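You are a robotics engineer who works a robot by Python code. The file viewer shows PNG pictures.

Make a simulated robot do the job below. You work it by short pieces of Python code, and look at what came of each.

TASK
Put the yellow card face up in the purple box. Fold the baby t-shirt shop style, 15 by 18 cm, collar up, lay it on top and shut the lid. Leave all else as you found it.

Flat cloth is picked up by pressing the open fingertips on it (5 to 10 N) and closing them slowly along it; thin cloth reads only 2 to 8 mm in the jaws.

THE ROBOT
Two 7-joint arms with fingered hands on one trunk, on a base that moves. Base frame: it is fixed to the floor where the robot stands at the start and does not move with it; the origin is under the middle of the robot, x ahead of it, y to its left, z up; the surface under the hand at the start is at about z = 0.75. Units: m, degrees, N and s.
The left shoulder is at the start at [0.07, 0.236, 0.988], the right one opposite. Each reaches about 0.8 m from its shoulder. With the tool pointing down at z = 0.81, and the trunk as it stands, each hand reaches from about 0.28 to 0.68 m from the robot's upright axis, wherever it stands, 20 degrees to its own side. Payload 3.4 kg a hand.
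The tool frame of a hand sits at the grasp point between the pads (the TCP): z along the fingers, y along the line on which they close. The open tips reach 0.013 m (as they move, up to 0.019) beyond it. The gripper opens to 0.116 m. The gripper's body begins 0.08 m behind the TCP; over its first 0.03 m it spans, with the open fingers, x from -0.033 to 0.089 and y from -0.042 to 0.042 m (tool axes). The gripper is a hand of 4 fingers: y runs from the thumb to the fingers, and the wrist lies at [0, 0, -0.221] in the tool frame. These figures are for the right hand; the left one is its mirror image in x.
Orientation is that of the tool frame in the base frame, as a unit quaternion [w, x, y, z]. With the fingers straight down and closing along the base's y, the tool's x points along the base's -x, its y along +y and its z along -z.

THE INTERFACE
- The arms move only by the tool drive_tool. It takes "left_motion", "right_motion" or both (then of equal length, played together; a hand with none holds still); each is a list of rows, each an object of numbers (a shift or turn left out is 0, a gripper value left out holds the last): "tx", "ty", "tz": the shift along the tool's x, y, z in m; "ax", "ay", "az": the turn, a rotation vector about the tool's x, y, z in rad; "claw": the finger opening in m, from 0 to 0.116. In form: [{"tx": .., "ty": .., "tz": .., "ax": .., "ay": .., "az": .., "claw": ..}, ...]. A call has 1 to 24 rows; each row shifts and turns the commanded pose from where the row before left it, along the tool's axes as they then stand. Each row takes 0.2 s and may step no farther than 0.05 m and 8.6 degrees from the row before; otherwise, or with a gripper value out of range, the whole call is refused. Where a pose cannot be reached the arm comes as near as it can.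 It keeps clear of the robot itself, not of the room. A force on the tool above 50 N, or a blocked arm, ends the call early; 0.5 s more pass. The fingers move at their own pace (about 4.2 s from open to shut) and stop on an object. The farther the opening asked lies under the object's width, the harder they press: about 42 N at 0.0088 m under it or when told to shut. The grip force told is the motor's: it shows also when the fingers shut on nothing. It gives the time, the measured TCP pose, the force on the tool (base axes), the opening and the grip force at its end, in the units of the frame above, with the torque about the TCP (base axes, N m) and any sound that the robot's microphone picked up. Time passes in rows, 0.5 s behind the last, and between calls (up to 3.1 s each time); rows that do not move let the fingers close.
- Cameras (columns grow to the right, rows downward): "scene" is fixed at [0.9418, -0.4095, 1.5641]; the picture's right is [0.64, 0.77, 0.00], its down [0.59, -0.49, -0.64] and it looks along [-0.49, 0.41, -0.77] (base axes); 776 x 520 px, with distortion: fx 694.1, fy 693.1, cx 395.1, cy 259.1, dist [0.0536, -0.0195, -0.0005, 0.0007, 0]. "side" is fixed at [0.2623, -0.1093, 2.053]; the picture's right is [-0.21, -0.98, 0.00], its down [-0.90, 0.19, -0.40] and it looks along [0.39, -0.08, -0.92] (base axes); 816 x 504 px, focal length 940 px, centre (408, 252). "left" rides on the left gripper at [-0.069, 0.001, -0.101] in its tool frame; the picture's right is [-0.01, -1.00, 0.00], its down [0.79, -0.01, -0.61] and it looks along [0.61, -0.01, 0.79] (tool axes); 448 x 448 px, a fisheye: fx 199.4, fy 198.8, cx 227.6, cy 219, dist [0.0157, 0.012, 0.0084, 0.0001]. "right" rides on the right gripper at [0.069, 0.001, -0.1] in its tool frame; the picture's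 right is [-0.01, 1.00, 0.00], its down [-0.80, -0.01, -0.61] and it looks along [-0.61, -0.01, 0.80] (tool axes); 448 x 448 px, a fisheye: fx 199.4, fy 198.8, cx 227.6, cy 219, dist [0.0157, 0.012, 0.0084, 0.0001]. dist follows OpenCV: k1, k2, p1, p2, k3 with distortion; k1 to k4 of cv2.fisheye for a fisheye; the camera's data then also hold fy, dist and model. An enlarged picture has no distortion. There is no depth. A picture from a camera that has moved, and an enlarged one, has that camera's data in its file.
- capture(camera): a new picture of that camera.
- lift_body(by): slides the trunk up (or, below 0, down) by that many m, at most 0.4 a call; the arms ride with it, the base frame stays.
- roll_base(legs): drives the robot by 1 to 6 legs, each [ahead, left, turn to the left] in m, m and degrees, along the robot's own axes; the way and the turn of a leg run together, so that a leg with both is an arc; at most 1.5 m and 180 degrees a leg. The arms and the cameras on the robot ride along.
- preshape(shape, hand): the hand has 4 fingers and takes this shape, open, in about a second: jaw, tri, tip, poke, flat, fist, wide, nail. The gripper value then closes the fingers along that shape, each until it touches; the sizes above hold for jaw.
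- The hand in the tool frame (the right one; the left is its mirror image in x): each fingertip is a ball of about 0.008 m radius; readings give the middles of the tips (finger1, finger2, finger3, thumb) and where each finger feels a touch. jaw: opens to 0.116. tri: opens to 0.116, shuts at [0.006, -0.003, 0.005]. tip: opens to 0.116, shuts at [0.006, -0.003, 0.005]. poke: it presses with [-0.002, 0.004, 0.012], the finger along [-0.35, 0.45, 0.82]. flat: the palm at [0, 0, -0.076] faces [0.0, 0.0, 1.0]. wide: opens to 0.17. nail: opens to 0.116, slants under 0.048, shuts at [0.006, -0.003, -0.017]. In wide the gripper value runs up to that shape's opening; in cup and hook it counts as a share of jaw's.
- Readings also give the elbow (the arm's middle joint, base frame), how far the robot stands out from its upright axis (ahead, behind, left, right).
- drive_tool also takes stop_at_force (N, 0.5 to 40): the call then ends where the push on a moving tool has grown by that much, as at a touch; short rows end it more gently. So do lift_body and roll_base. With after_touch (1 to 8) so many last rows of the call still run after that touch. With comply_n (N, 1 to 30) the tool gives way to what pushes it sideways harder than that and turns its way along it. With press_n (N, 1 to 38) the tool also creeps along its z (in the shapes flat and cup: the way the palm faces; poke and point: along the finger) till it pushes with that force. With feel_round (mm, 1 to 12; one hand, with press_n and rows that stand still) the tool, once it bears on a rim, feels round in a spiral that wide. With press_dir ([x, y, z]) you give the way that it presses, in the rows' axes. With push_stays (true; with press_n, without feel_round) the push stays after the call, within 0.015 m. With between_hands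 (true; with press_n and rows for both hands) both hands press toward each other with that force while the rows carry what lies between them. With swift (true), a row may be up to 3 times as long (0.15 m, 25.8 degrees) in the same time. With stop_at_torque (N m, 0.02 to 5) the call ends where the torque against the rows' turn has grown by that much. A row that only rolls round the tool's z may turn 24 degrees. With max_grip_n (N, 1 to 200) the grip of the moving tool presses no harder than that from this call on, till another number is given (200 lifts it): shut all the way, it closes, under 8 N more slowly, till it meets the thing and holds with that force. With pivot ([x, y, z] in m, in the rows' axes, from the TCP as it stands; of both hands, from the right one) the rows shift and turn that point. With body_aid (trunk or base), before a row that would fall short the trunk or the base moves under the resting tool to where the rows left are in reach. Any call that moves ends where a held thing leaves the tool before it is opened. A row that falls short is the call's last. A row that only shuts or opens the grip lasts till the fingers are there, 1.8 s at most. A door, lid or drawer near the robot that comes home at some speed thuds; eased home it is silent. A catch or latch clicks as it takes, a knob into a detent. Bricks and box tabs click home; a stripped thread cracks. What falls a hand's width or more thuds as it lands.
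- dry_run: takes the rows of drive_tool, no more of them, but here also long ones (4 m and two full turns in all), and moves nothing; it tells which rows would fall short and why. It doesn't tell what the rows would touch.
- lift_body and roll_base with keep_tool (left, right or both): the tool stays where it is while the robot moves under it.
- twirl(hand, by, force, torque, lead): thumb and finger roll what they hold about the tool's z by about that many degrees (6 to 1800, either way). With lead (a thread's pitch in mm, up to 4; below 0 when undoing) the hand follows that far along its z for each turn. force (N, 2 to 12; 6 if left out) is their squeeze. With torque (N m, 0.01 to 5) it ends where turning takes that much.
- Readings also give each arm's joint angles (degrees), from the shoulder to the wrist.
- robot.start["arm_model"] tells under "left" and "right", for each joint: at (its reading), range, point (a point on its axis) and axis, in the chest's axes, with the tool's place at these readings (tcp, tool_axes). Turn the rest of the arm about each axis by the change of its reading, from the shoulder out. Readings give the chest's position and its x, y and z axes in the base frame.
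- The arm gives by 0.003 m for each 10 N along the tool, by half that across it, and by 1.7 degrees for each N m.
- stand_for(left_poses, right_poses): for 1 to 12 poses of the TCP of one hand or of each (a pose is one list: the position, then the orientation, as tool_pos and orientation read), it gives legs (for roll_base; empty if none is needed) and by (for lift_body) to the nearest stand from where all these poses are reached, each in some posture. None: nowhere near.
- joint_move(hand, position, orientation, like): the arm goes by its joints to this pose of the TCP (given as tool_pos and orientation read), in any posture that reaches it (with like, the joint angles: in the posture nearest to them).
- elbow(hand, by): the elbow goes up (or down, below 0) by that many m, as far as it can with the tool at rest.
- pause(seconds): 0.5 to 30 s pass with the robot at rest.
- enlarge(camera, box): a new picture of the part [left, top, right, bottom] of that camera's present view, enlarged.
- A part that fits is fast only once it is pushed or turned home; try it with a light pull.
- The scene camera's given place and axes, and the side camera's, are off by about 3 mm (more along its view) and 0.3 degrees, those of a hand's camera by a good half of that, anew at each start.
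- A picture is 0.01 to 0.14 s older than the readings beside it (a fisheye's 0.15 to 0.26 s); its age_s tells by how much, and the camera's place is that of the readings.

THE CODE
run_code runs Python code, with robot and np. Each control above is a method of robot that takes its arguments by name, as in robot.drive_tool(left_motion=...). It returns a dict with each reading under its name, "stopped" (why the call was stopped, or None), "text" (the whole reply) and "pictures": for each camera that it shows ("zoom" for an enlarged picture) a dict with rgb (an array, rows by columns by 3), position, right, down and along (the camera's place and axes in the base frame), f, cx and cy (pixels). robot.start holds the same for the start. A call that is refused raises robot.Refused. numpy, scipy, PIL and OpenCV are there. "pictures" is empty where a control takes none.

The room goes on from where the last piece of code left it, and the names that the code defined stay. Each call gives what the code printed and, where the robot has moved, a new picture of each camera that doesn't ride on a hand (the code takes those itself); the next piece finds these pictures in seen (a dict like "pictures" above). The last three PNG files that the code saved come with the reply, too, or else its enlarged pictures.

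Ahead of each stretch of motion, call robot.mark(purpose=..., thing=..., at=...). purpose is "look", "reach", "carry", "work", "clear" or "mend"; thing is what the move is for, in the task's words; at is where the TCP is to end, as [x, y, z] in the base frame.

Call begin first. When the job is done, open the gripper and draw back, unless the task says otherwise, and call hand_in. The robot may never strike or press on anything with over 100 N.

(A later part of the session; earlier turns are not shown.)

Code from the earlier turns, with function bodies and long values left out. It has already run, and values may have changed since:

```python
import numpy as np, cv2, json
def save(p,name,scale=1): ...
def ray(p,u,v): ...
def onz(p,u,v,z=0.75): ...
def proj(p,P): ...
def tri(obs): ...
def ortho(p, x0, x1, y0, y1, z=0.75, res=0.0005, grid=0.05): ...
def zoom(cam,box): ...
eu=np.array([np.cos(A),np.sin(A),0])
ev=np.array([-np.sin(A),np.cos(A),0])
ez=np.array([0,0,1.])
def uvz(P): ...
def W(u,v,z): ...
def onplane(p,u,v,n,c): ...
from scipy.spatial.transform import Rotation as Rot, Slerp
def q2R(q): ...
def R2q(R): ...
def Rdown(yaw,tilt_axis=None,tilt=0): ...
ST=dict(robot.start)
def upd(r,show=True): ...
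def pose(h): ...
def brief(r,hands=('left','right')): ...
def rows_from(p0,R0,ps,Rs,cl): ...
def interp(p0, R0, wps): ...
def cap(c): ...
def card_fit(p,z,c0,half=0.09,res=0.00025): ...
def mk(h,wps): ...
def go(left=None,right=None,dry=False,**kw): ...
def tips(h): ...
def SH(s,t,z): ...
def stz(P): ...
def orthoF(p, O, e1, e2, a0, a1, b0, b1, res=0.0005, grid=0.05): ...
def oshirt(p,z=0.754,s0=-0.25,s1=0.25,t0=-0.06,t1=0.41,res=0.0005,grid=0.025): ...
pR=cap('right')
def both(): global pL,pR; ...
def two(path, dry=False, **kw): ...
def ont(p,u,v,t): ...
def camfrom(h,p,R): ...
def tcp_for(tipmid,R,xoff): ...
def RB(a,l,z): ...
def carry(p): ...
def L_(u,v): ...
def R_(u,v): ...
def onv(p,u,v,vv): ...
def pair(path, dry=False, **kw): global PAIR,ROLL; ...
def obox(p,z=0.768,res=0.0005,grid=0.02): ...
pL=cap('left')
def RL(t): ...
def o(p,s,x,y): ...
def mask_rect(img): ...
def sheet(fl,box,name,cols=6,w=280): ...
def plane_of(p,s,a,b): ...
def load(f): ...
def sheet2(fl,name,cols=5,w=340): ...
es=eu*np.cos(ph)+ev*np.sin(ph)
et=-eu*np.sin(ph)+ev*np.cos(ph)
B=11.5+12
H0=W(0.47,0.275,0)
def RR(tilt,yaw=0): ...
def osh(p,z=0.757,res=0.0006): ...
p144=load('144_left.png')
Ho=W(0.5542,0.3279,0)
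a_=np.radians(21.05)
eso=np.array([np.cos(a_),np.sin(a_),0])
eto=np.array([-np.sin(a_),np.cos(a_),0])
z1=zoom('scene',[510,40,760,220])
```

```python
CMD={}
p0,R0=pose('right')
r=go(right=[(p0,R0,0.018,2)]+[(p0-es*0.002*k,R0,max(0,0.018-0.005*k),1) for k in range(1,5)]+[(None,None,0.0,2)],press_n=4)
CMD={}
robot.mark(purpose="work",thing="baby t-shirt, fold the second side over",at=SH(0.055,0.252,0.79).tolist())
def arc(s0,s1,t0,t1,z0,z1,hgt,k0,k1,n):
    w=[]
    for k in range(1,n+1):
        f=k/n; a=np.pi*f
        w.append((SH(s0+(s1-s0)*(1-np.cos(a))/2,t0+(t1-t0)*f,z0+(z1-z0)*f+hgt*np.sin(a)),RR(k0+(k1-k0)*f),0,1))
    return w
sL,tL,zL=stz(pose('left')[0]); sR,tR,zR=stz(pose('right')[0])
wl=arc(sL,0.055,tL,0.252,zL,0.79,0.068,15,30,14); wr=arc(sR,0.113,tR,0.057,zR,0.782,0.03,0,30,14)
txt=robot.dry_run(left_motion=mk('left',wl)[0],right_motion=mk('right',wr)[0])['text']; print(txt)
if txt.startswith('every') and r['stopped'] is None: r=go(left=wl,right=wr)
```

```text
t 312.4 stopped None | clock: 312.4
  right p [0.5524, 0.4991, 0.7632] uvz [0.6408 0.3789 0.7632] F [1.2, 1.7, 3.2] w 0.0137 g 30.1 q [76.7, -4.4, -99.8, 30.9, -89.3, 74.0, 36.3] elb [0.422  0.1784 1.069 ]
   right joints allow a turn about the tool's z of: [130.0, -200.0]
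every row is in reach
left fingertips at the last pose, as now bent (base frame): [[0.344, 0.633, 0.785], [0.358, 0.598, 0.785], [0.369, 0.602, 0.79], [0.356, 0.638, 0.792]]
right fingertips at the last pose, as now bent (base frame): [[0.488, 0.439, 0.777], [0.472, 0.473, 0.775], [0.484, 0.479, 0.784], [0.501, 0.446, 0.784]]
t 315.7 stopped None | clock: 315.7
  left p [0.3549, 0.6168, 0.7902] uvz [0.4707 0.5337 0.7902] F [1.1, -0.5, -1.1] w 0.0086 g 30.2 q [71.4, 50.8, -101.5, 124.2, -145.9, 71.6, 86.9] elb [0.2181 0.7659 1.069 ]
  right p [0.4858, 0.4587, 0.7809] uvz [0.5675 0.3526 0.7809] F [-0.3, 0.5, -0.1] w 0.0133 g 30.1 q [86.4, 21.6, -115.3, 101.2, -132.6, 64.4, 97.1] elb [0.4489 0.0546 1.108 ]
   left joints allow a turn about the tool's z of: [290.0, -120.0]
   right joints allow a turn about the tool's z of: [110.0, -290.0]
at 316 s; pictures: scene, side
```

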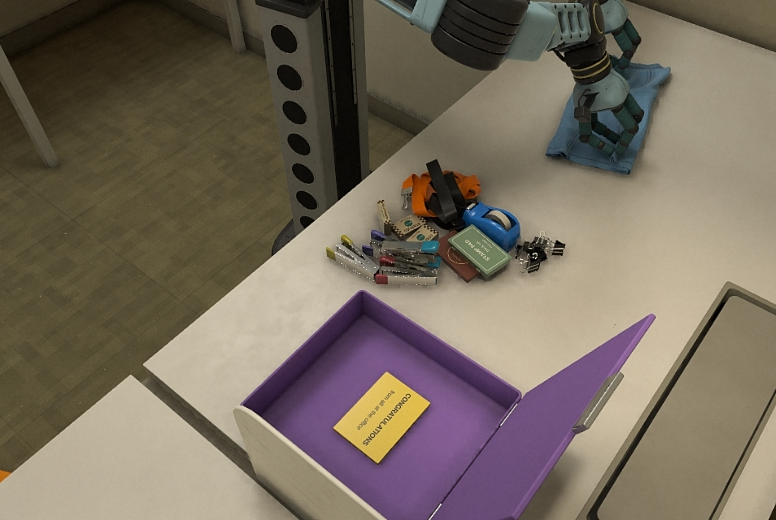

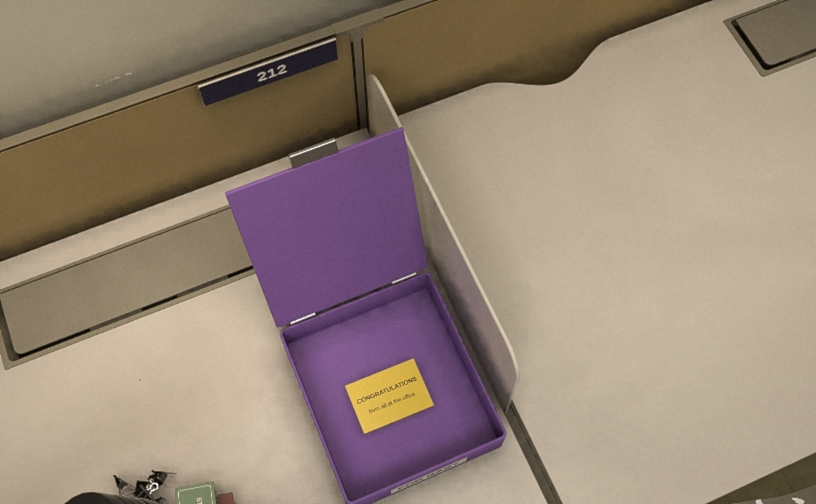

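```python
both()
z1=zoom('scene',[510,20,760,200]); save(z1,'z1.png',1.3)
def osh(p,z=0.759,res=0.0006): return orthoF(p,H0+ez*z,es,et,-0.05,0.225,-0.05,0.40,res,0.025)
save(np.vstack([np.hstack([osh(pL),osh(pR)]),np.hstack([osh(z1),osh(z1)*0])]),'o.png',1.1)
```

```text
at 317 s; pictures: lr.png, z1.png, o.png
```

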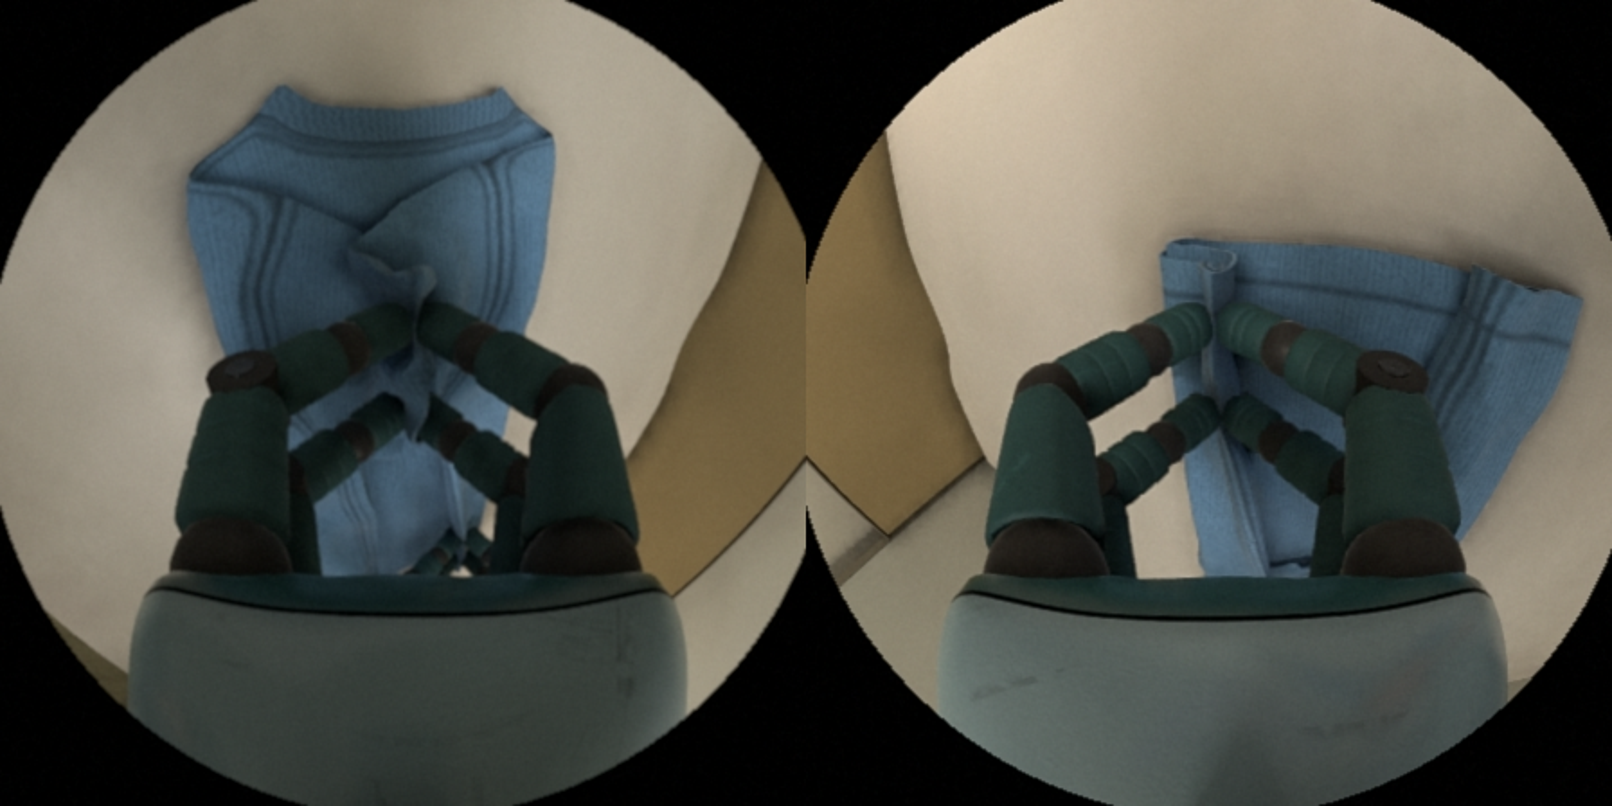

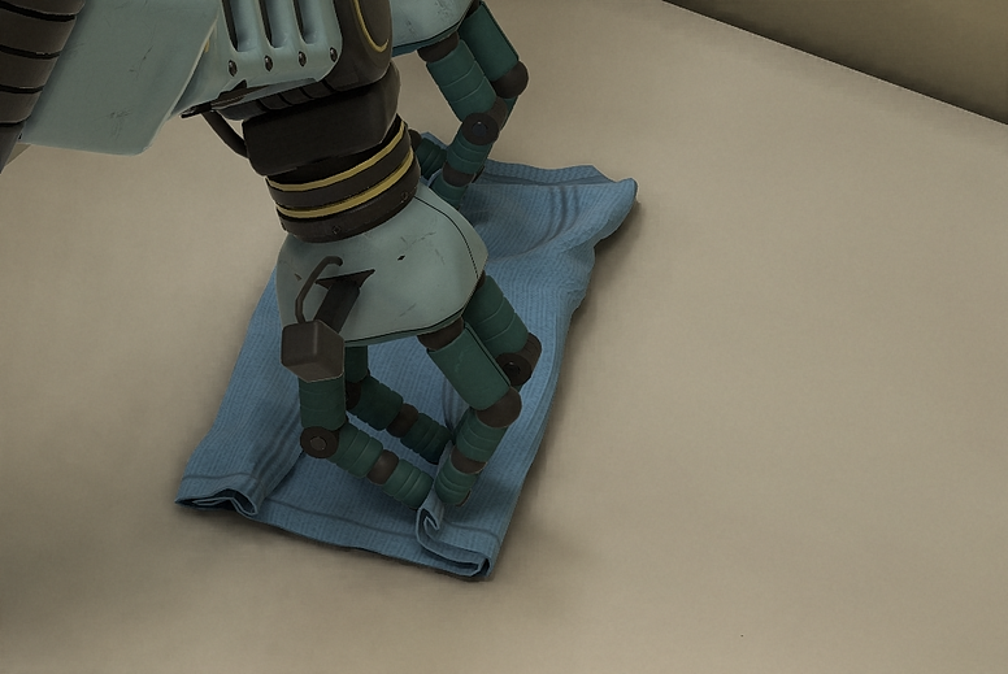

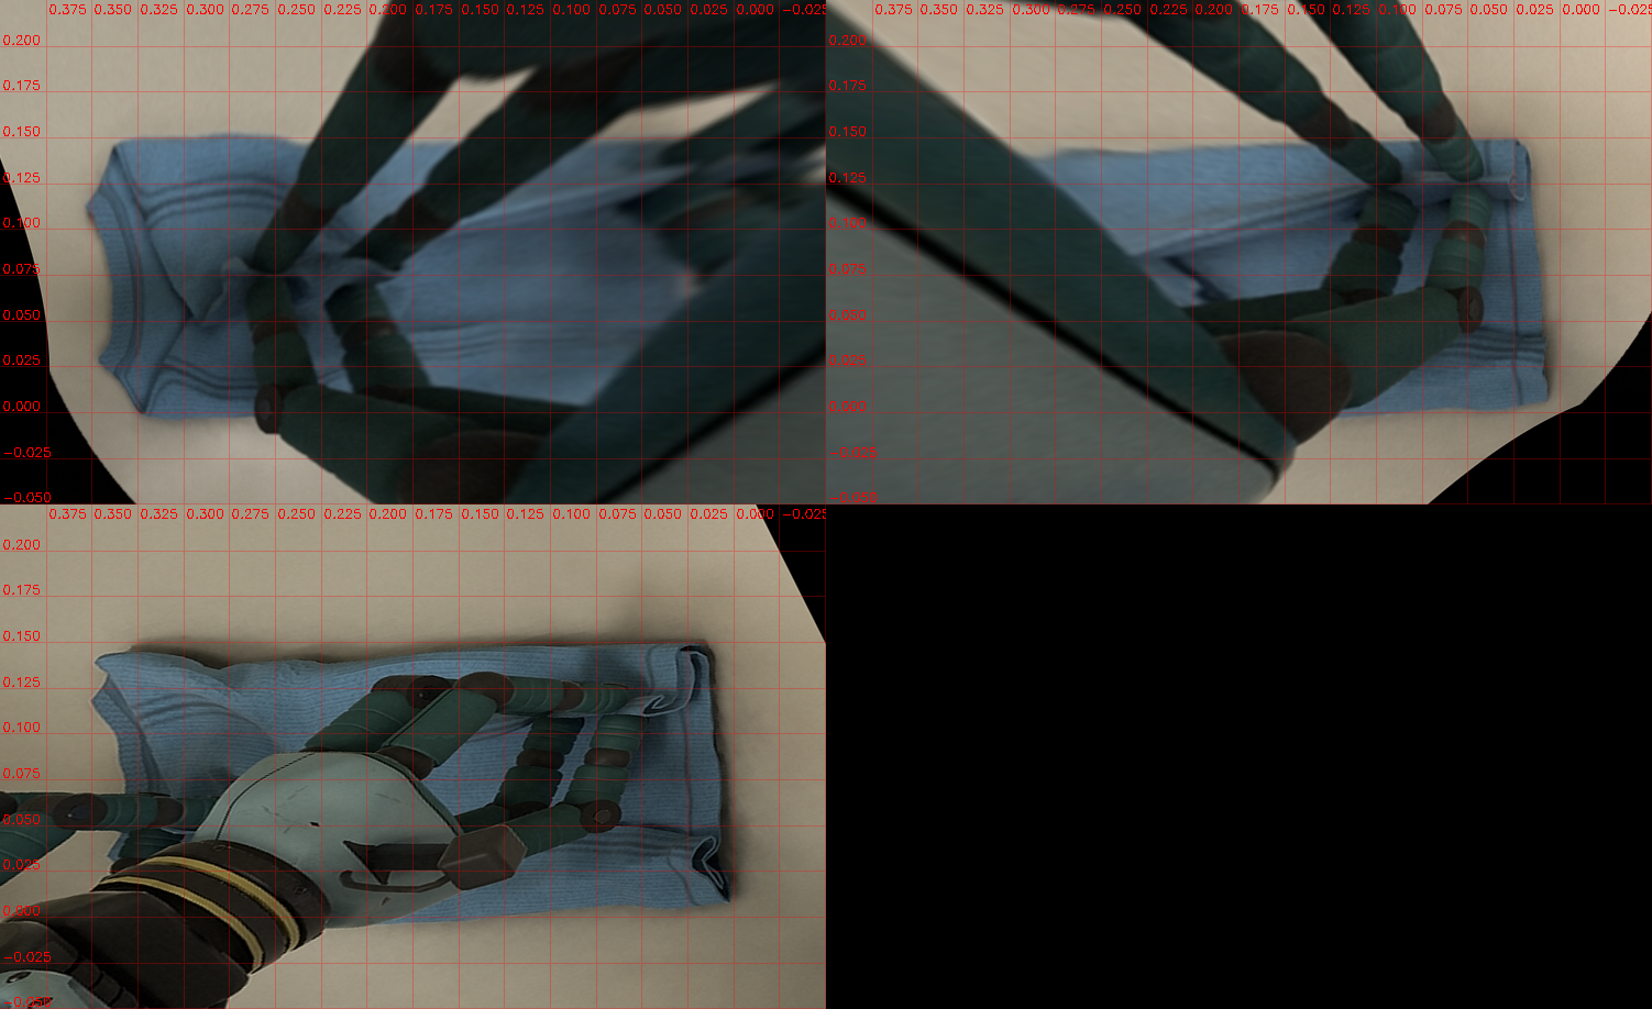

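```python
r=go(left=[(SH(0.045,0.252,0.786),RR(32),0,3)],right=[(SH(0.107,0.056,0.780),RR(35),0,3)])
robot.mark(purpose="clear",thing="baby t-shirt",at=SH(0.035,0.252,0.815).tolist())
r=go(left=[(SH(0.044,0.252,0.789),RR(32),0.028,1),(SH(0.041,0.252,0.793),RR(30),0.028,4),(SH(0.036,0.252,0.815),RR(25),0.028,2)],
     right=[(SH(0.106,0.056,0.783),RR(35),0.028,1),(SH(0.102,0.056,0.788),RR(33),0.028,4),(SH(0.092,0.056,0.81),RR(28),0.028,2)])
print(tips('left'),tips('right'))
```

```text
t 318.1 stopped None | clock: 318.1
  left p [0.3458, 0.6127, 0.7863] uvz [0.461  0.5315 0.7863] F [1.4, 0.4, -0.9] w 0.0086 g 30.1 q [69.6, 51.4, -102.7, 126.5, -151.3, 72.6, 89.7] elb [0.2132 0.7669 1.064 ]
  right p [0.4806, 0.4554, 0.779] uvz [0.5617 0.3504 0.779 ] F [-0.3, 0.3, -0.9] w 0.0133 g 29.1 q [85.3, 22.0, -117.0, 104.7, -141.3, 66.7, 103.5] elb [0.4475 0.0528 1.102 ]
   left joints allow a turn about the tool's z of: [290.0, -110.0]
   right joints allow a turn about the tool's z of: [100.0, -300.0]
t 320.1 stopped None | clock: 320.1
  left p [0.3376, 0.61, 0.8153] uvz [0.4524 0.5304 0.8153] F [0.4, 0.0, -1.0] w 0.0292 g 0.1 q [75.6, 52.5, -100.2, 128.2, -136.3, 75.1, 84.6] elb [0.2161 0.7714 1.085 ]
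  right p [0.467, 0.4494, 0.8091] uvz [0.5472 0.3473 0.8091] F [-0.2, 0.1, -1.3] w 0.0281 g 0.0 q [89.1, 24.3, -113.0, 107.8, -129.1, 68.6, 96.8] elb [0.4485 0.0424 1.122 ]
   left joints allow a turn about the tool's z of: [280.0, -120.0]
   right joints allow a turn about the tool's z of: [110.0, -290.0]
[array([0.431 , 0.5458, 0.8009]), array([0.4387, 0.5087, 0.8017]), array([0.4788, 0.5168, 0.82  ]), array([0.4691, 0.5536, 0.8207])] [array([0.5348, 0.3253, 0.7943]), array([0.5271, 0.3619, 0.7941]), array([0.5635, 0.3703, 0.8148]), array([0.5719, 0.3346, 0.8161])]
at 320 s; pictures: scene, side
```

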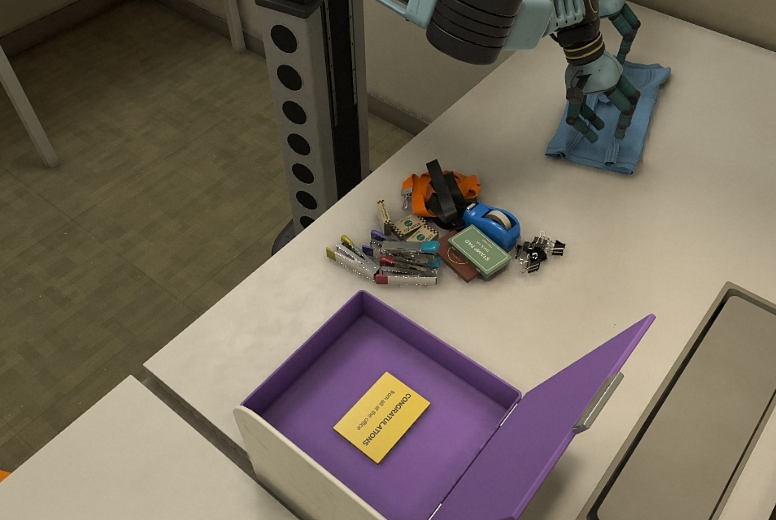

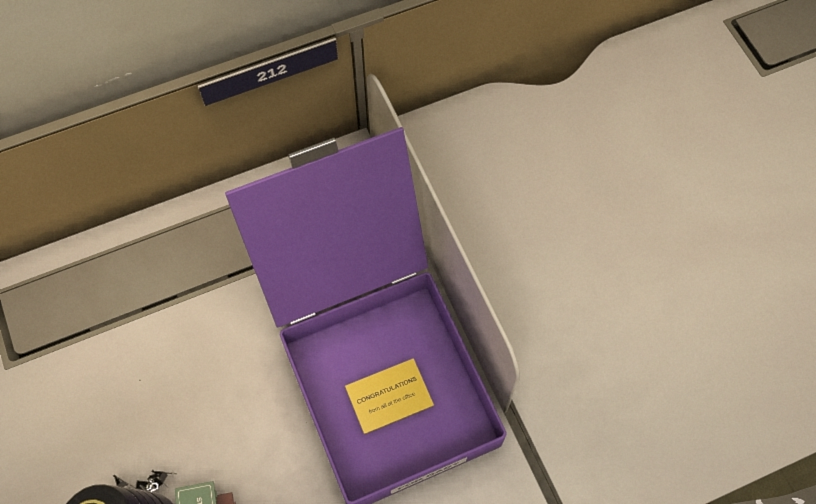

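```python
both()
z1=zoom('scene',[510,20,760,200]); save(z1,'z1.png',1.3)
save(np.hstack([osh(pL),osh(pR)]),'o.png',1.1)
```

```text
at 320 s; pictures: lr.png, z1.png, o.png
```

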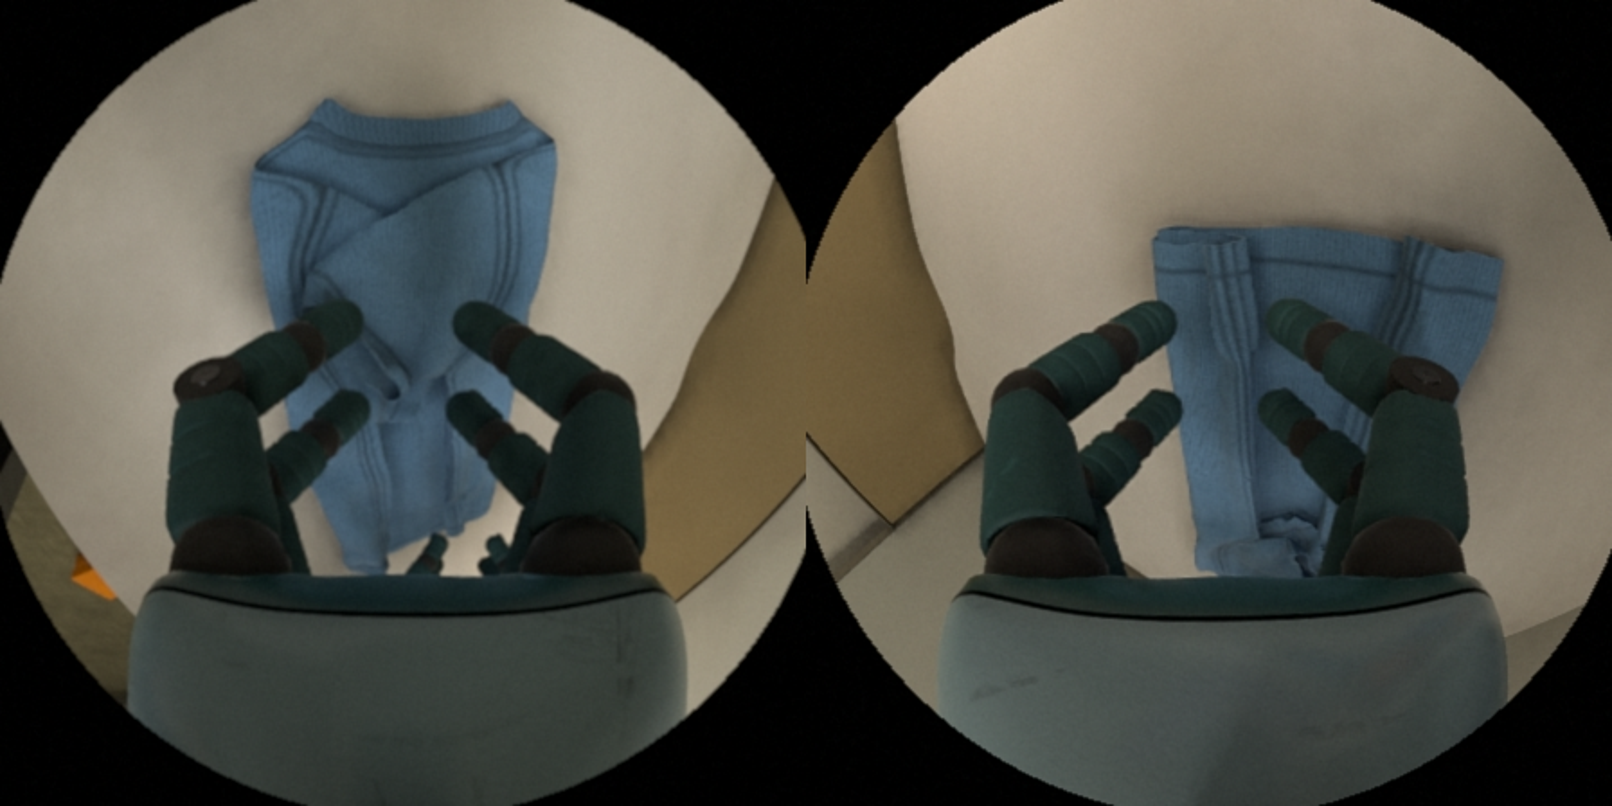

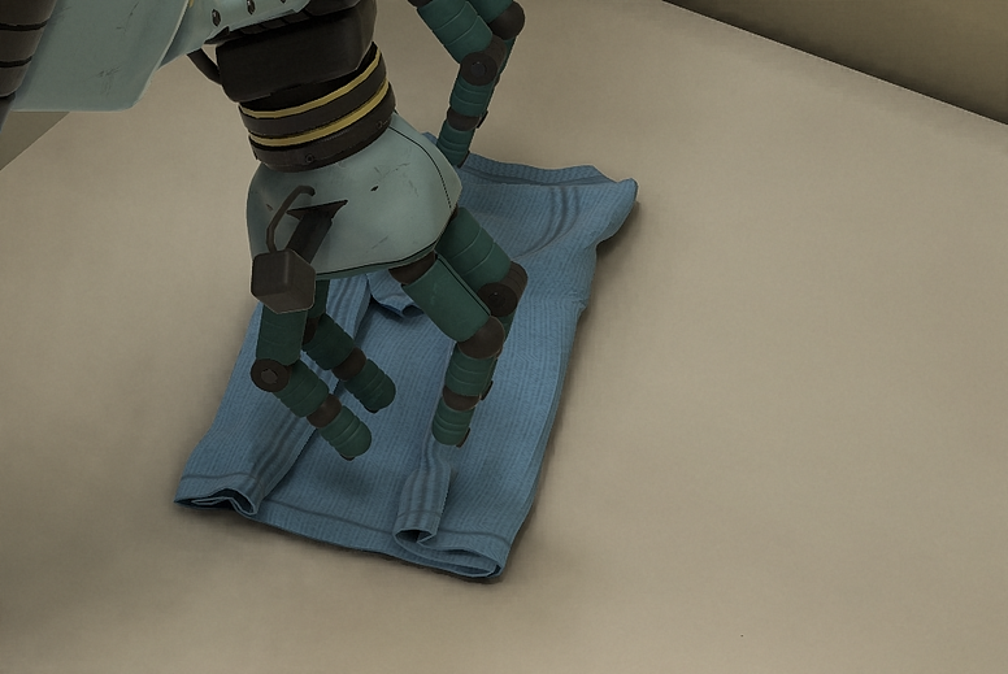

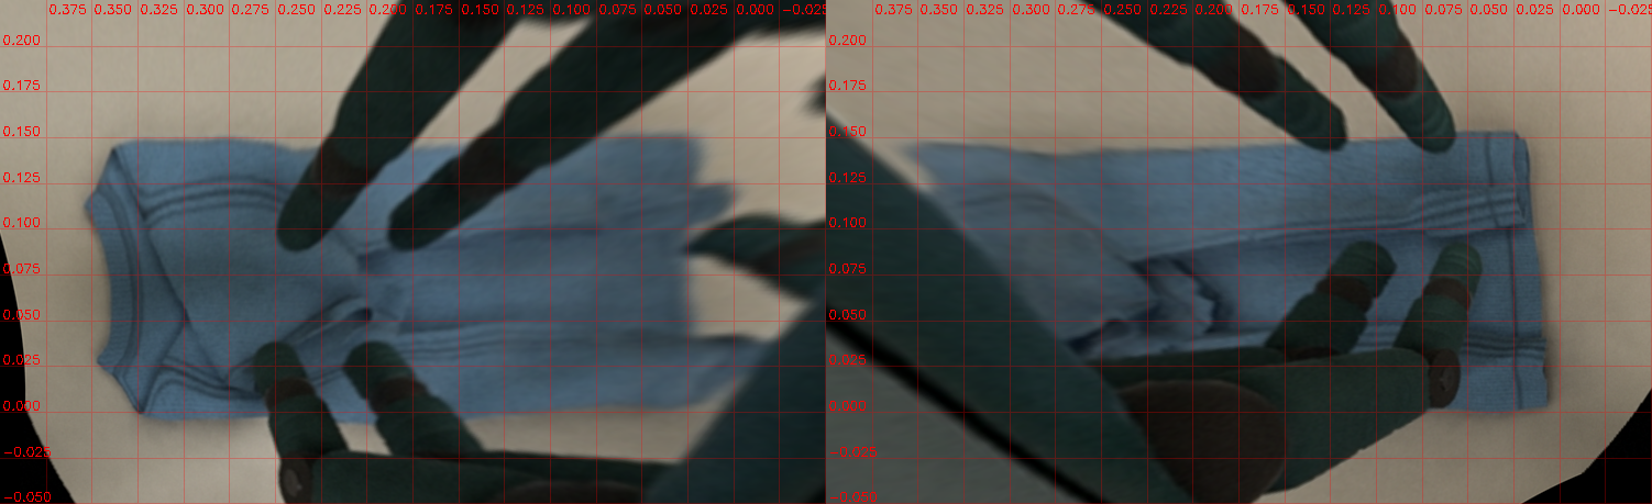

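```python
def RD(l,ls=0): return Rot.from_rotvec(et*np.radians(-ls)).as_matrix()@Rdown(90+B,es,-l)
def hold(s,t,z,R,c,n): return (tcp_for(SH(s,t,z),R,0.019),R,c,n)
for k,(x,y) in {'near corner':(255,165),'far corner':(555,143),'near collar':(328,98),'far collar':(512,100),'near edge':(251,215),'far edge':(556,200)}.items():
    print(k,np.round(stz(onz(*L_(x,y),0.759)),4))
for k,(x,y) in {'far hem':(1155,235),'near hem':(1503,260),'mid hem':(1330,229)}.items(): print(k,np.round(stz(onz(*R_(x,y),0.757)),4))
CMD={}
aL=[hold(0.10,0.30,0.85,RD(0,10),0.018,4),hold(0.134,0.321,0.81,RD(-3),0.018,5)]
aR=[hold(0.03,0.16,0.85,RD(-10,10),0.018,4),hold(0.010,0.309,0.81,RD(-20),0.018,5)]
def foldarc(s0,s1,t0,t1,z0,z1,hgt,l0,l1,n):
    w=[]
    for k in range(1,n+1):
        f=k/n; a=np.pi*f
        w.append(hold(s0+(s1-s0)*f,t0+(t1-t0)*(1-np.cos(a))/2,z0+(z1-z0)*f+hgt*np.sin(a),RD(l0+(l1-l0)*f),0,1))
    return w
bL=[hold(0.134,0.321,0.76,RD(-3),0.018,1)]+foldarc(0.134,0.138,0.321,0.025,0.76,0.79,0.11,-3,-12,8)
bR=[hold(0.010,0.309,0.76,RD(-20),0.018,1)]+foldarc(0.010,0.014,0.309,0.013,0.76,0.79,0.11,-20,-40,8)
print(robot.dry_run(left_motion=mk('left',aL+bL)[0],right_motion=mk('right',aR+bR)[0])['text'])
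```

```text
near corner [-0.0005  0.3237  0.759 ]
far corner [0.1458 0.3372 0.759 ]
near collar [0.0284 0.3474 0.759 ]
far collar [0.1145 0.3545 0.759 ]
near edge [-0.0043  0.3048  0.759 ]
far edge [0.1519 0.3055 0.759 ]
far hem [0.1525 0.0224 0.757 ]
near hem [0.0029 0.0074 0.757 ]
mid hem [0.0691 0.0111 0.757 ]
left hand would fall short: row 18 (row 18: the arm would meet the robot's body; short by 0.033 m and 1.0 degrees; no clear posture reaches the last pose from here; it does with the base 0.0 m ahead and -0.1 to the left; it does with the tool turned by [-6.0, -14.0, -2.0] degrees about the base axes; with body_aid the robot looks for a place from which the rows are in reach)
left fingertips at the last pose, as now bent (base frame): [[0.487, 0.466, 0.797], [0.502, 0.432, 0.789], [0.543, 0.45, 0.789], [0.528, 0.483, 0.798]]
right fingertips at the last pose, as now bent (base frame): [[0.393, 0.372, 0.791], [0.382, 0.399, 0.815], [0.422, 0.416, 0.815], [0.433, 0.39, 0.792]]
at 320 s; pictures: scene, side
```

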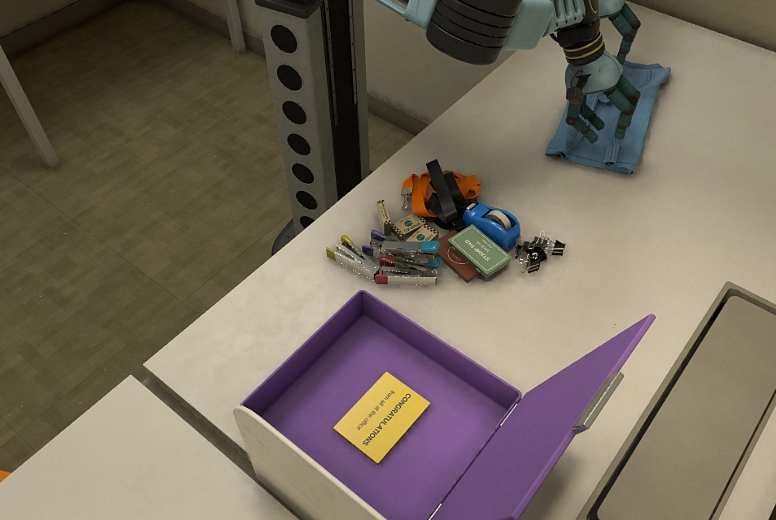

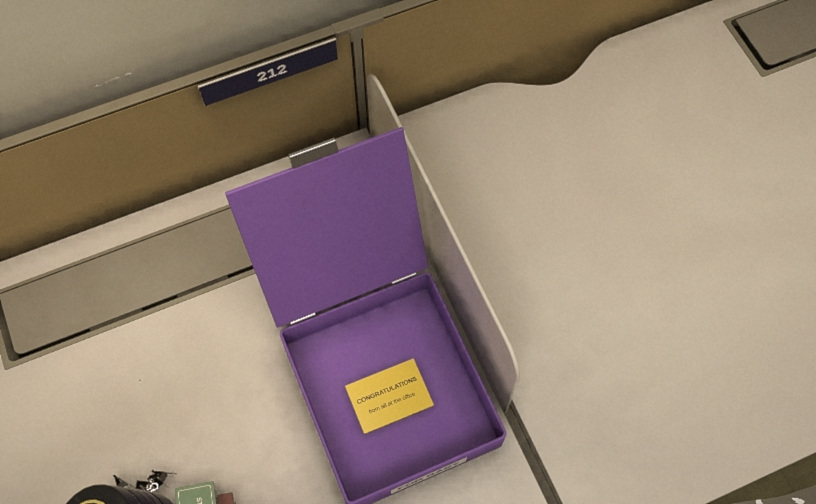

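```python
def dry(wl,wr): 
    a={}
    if wl: a['left_motion']=mk('left',wl)[0]
    if wr: a['right_motion']=mk('right',wr)[0]
    return robot.dry_run(**a)['text'].split('\nleft fingertips')[0].split('\nright fingertips')[0]
for l1,ls in [(0,0),(5,0),(0,10),(-10,10)]:
    bL2=bL[:-3]+[hold(0.137,0.12,0.89,RD(l1,ls/2),0,1),hold(0.138,0.05,0.84,RD(l1,ls),0,1),hold(0.138,0.025,0.79,RD(l1,ls),0,1)]
    print(l1,ls,dry(aL+bL2,aR+bR)[:200])
def asif(w,du,dv,dh):
    bx,by,hb=ST['robot x, y, heading']; c=np.array([bx,by,0]); T=Rot.from_euler('z',-dh,degrees=True).as_matrix()
    return [(c+T@(np.array(p)-c-du*eu-dv*ev),T@R,cl,n) for p,R,cl,n in w]
for du,dv,dh in [(0.02,-0.07,-20),(0.02,-0.1,-12),(0.02,0,-25)]:
  for l1 in(-25,-40):
    eL=[hold(0.136,0.17,0.89,RD(-10),0,4),hold(0.138,0.07,0.86,RD(l1*0.8),0,2),hold(0.138,0.02,0.79,RD(l1),0,2)]
    eR=[hold(0.012,0.16,0.89,RD(-30),0,4),hold(0.014,0.06,0.86,RD(-36),0,2),hold(0.014,0.013,0.79,RD(-40),0,2)]
    print((du,dv,dh),l1,dry(asif(eL,du,dv,dh),asif(eR,du,dv,dh))[:220])
```

```text
0 0 every row is in reach
5 0 every row is in reach
0 10 every row is in reach
-10 10 every row is in reach
(0.02, -0.07, -20) -25 every row is in reach
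(0.02, -0.07, -20) -40 every row is in reach
(0.02, -0.1, -12) -25 every row is in reach
(0.02, -0.1, -12) -40 every row is in reach
(0.02, 0, -25) -25 every row is in reach
(0.02, 0, -25) -40 every row is in reach
at 320 s; pictures: scene, side
```

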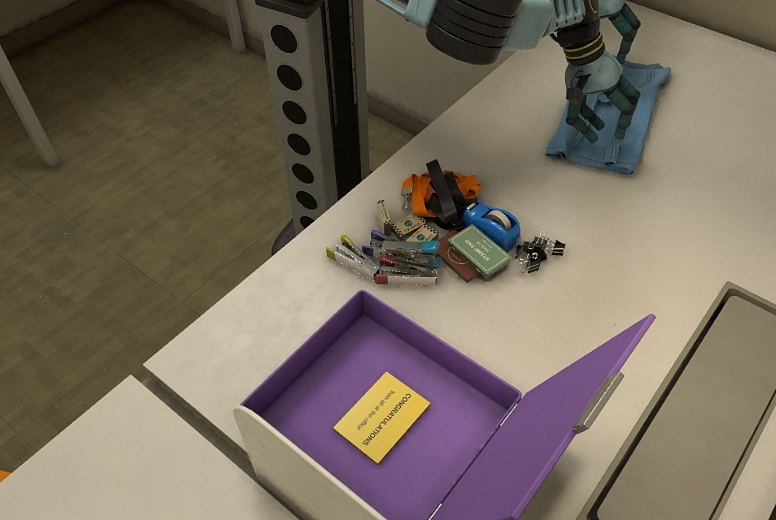

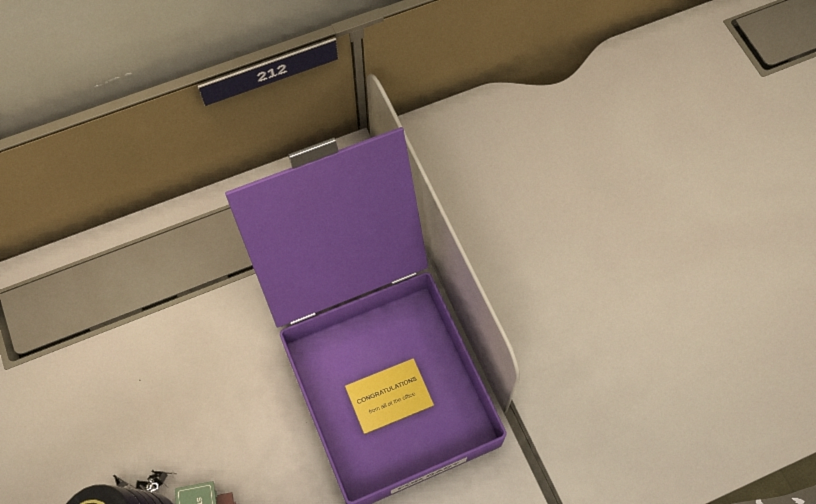

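```python
zs=zoom('side',[150,150,500,480])
from PIL import Image
print(aL,aR)
```

```text
[(array([0.3694, 0.6953, 0.8549]), array([[ 0.3987, -0.9031,  0.1592],
       [-0.9171, -0.3927,  0.0692],
       [-0.    , -0.1736, -0.9848]]), 0.018, 4), (array([0.3932, 0.7282, 0.816 ]), array([[ 0.3982, -0.9171, -0.0209],
       [-0.9158, -0.3987,  0.048 ],
       [-0.0523,  0.    , -0.9986]]), 0.018, 5)] [(array([0.361 , 0.5377, 0.8581]), array([[ 0.4203, -0.9031,  0.0876],
       [-0.8911, -0.3927,  0.2274],
       [-0.171 , -0.1736, -0.9698]]), 0.018, 4), (array([0.2853, 0.6653, 0.8212]), array([[ 0.3747, -0.9171, -0.1364],
       [-0.8618, -0.3987,  0.3137],
       [-0.342 ,  0.    , -0.9397]]), 0.018, 5)]
at 320 s; pictures: 516_zoom.png
```

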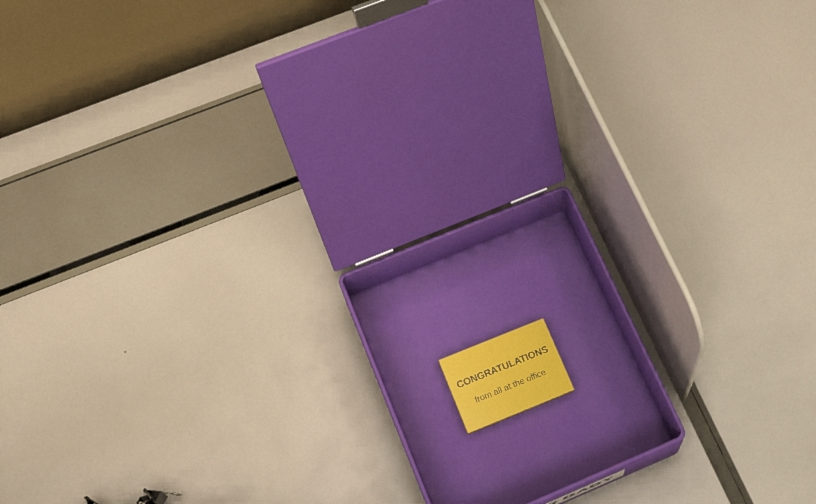

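```python
ps=cap('side'); pc=cap('scene')
save(ps,'side.png',1.5); save(pc,'scene.png',1.5); both()
```

```text
at 320 s; pictures: side.png, scene.png, lr.png
```

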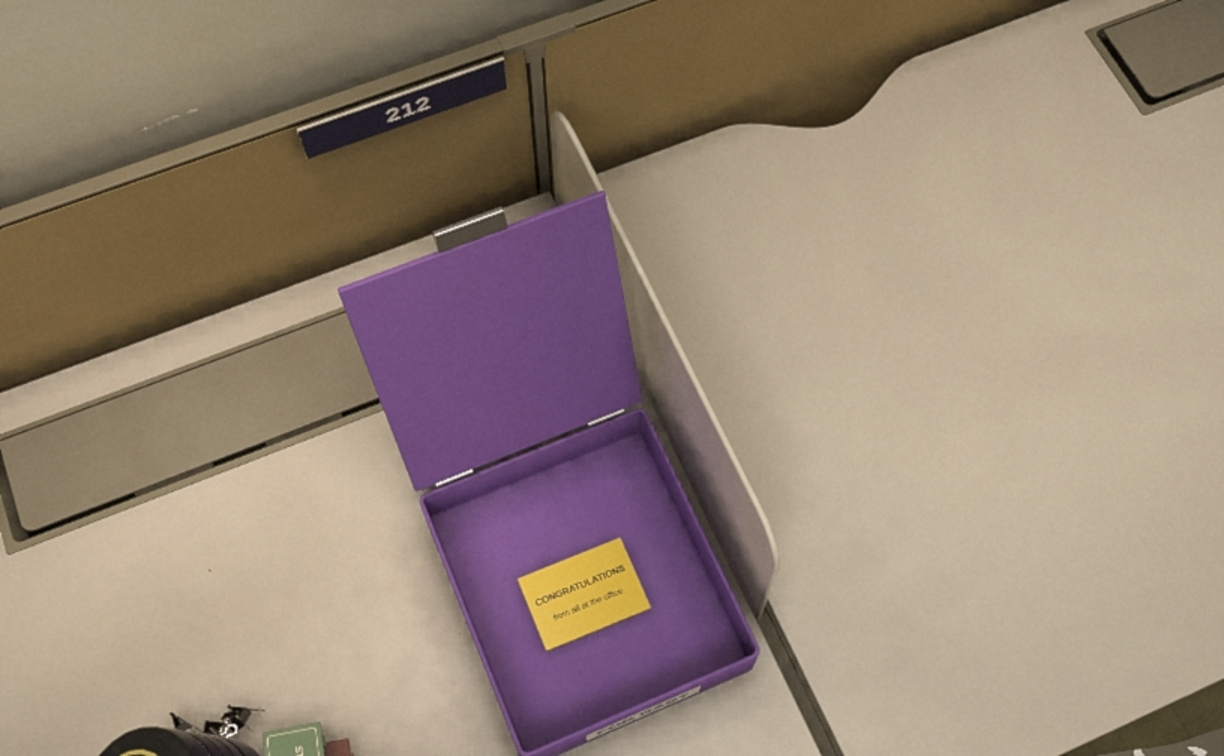

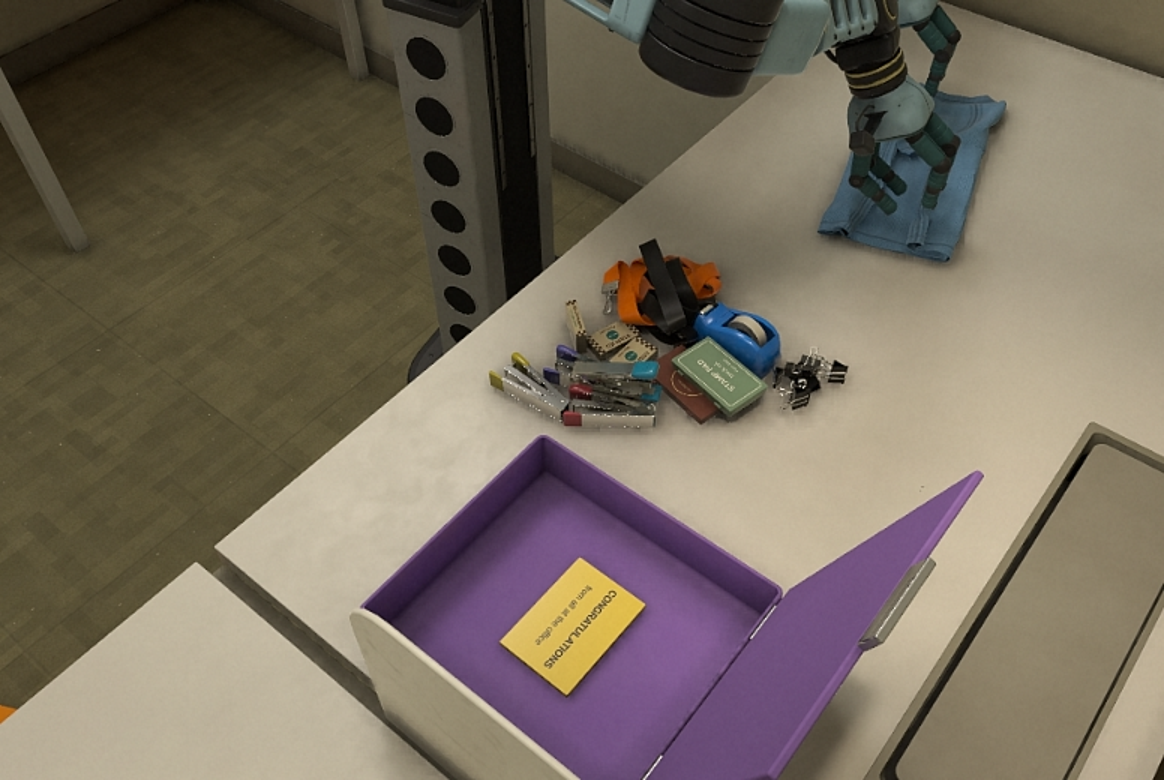

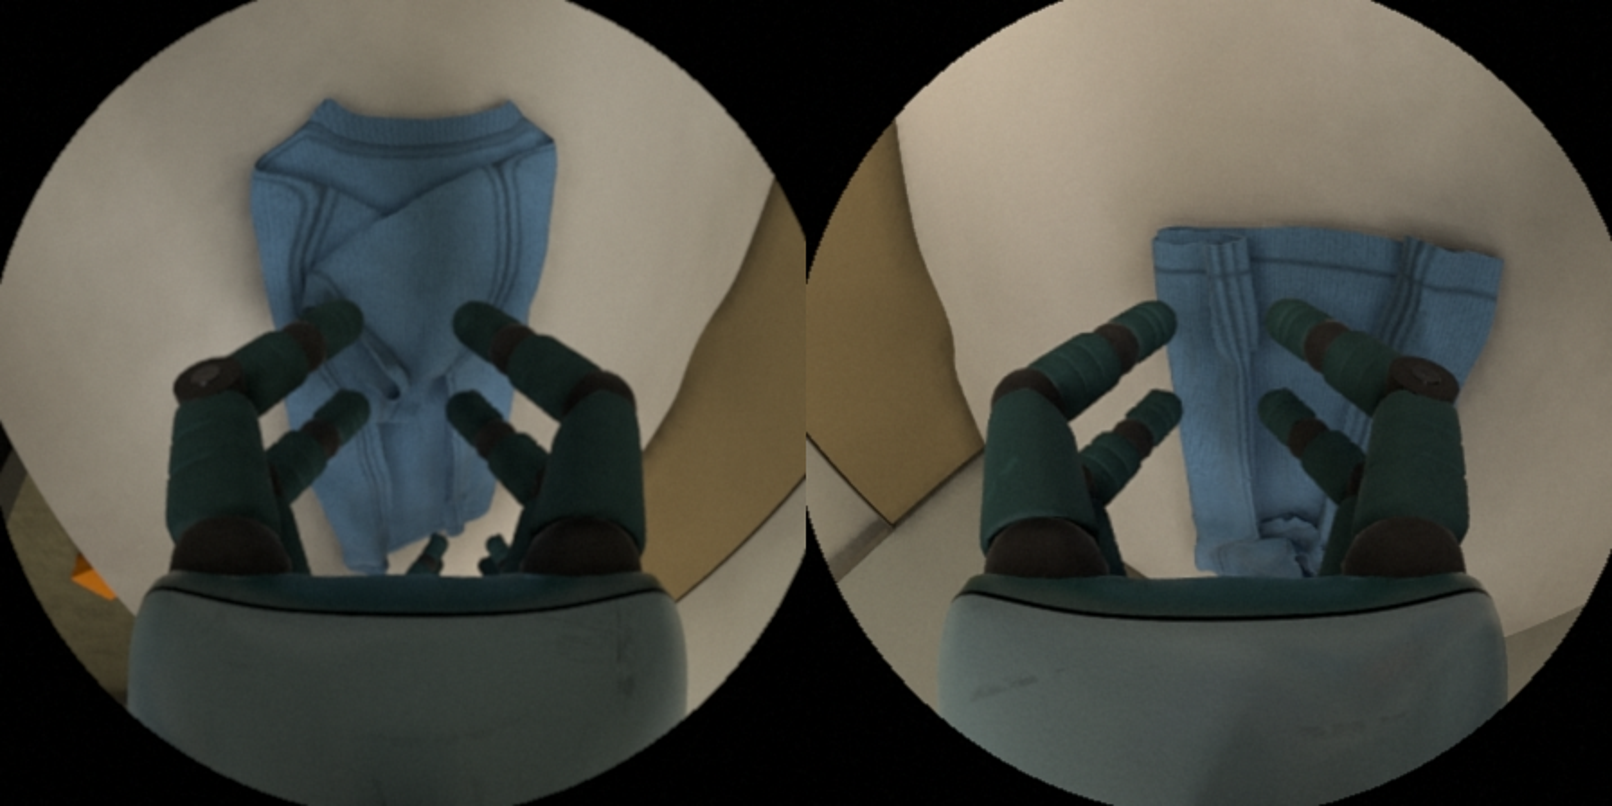

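```python
CMD={}
print(dry(aL,aR))
robot.mark(purpose='reach',thing='baby t-shirt (shoulder corners)',at=[float(x) for x in aR[-1][0]])
r=go(left=aL,right=aR)
```

```text
every row is in reach
t 322.4 stopped None | clock: 322.4
  left p [0.3932, 0.7283, 0.815] uvz [0.5305 0.6353 0.815 ] F [0.0, 0.5, -0.2] w 0.0176 g 0.1 q [80.5, 42.4, -94.2, 82.8, -98.0, 80.9, 41.7] elb [0.2594 0.7431 1.101 ]
  right p [0.2843, 0.666, 0.8222] uvz [0.4114 0.5959 0.8222] F [0.0, 0.8, 2.2] w 0.0187 g 0.0 q [76.5, -14.1, -95.2, 63.6, -96.7, 63.2, 77.8] elb [0.402  0.2203 1.077 ]
   left joints allow a turn about the tool's z of: [210.0, -130.0]
   right joints allow a turn about the tool's z of: [100.0, -250.0]
at 322 s; pictures: scene, side
```

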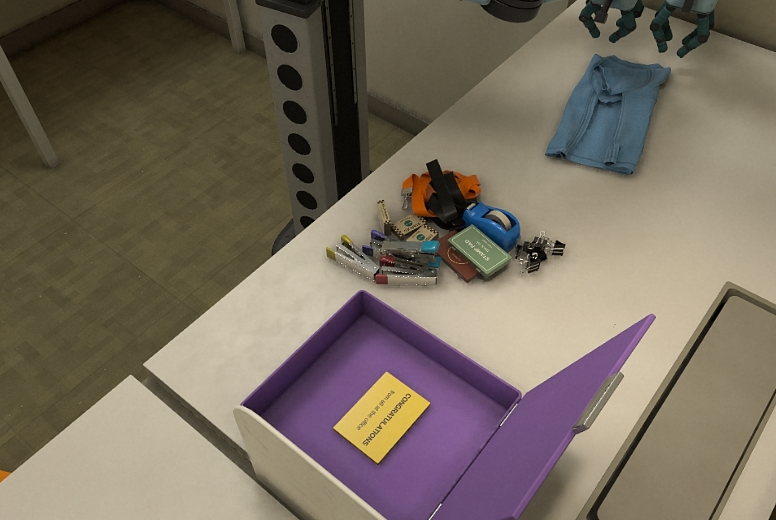

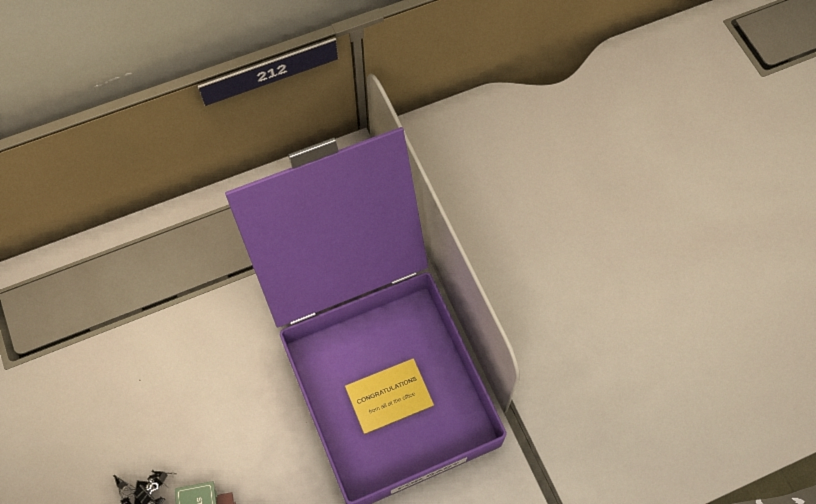

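```python
both()
a=osh(pL); b=osh(pR)
save(np.vstack([a,b]),'top.png',1.3)
for h in('left','right'): print(h,[stz(W(*t)) for t in tips(h)])
```

```text
left [array([0.1165, 0.3589, 0.8126]), array([0.1178, 0.3208, 0.809 ]), array([0.151 , 0.3206, 0.8091]), array([0.1508, 0.3584, 0.8113])]
right [array([-0.0084,  0.3104,  0.8122]), array([-0.0072,  0.3462,  0.8254]), array([0.0267, 0.3455, 0.8251]), array([0.0267, 0.3093, 0.8124])]
at 322 s; pictures: lr.png, top.png
```

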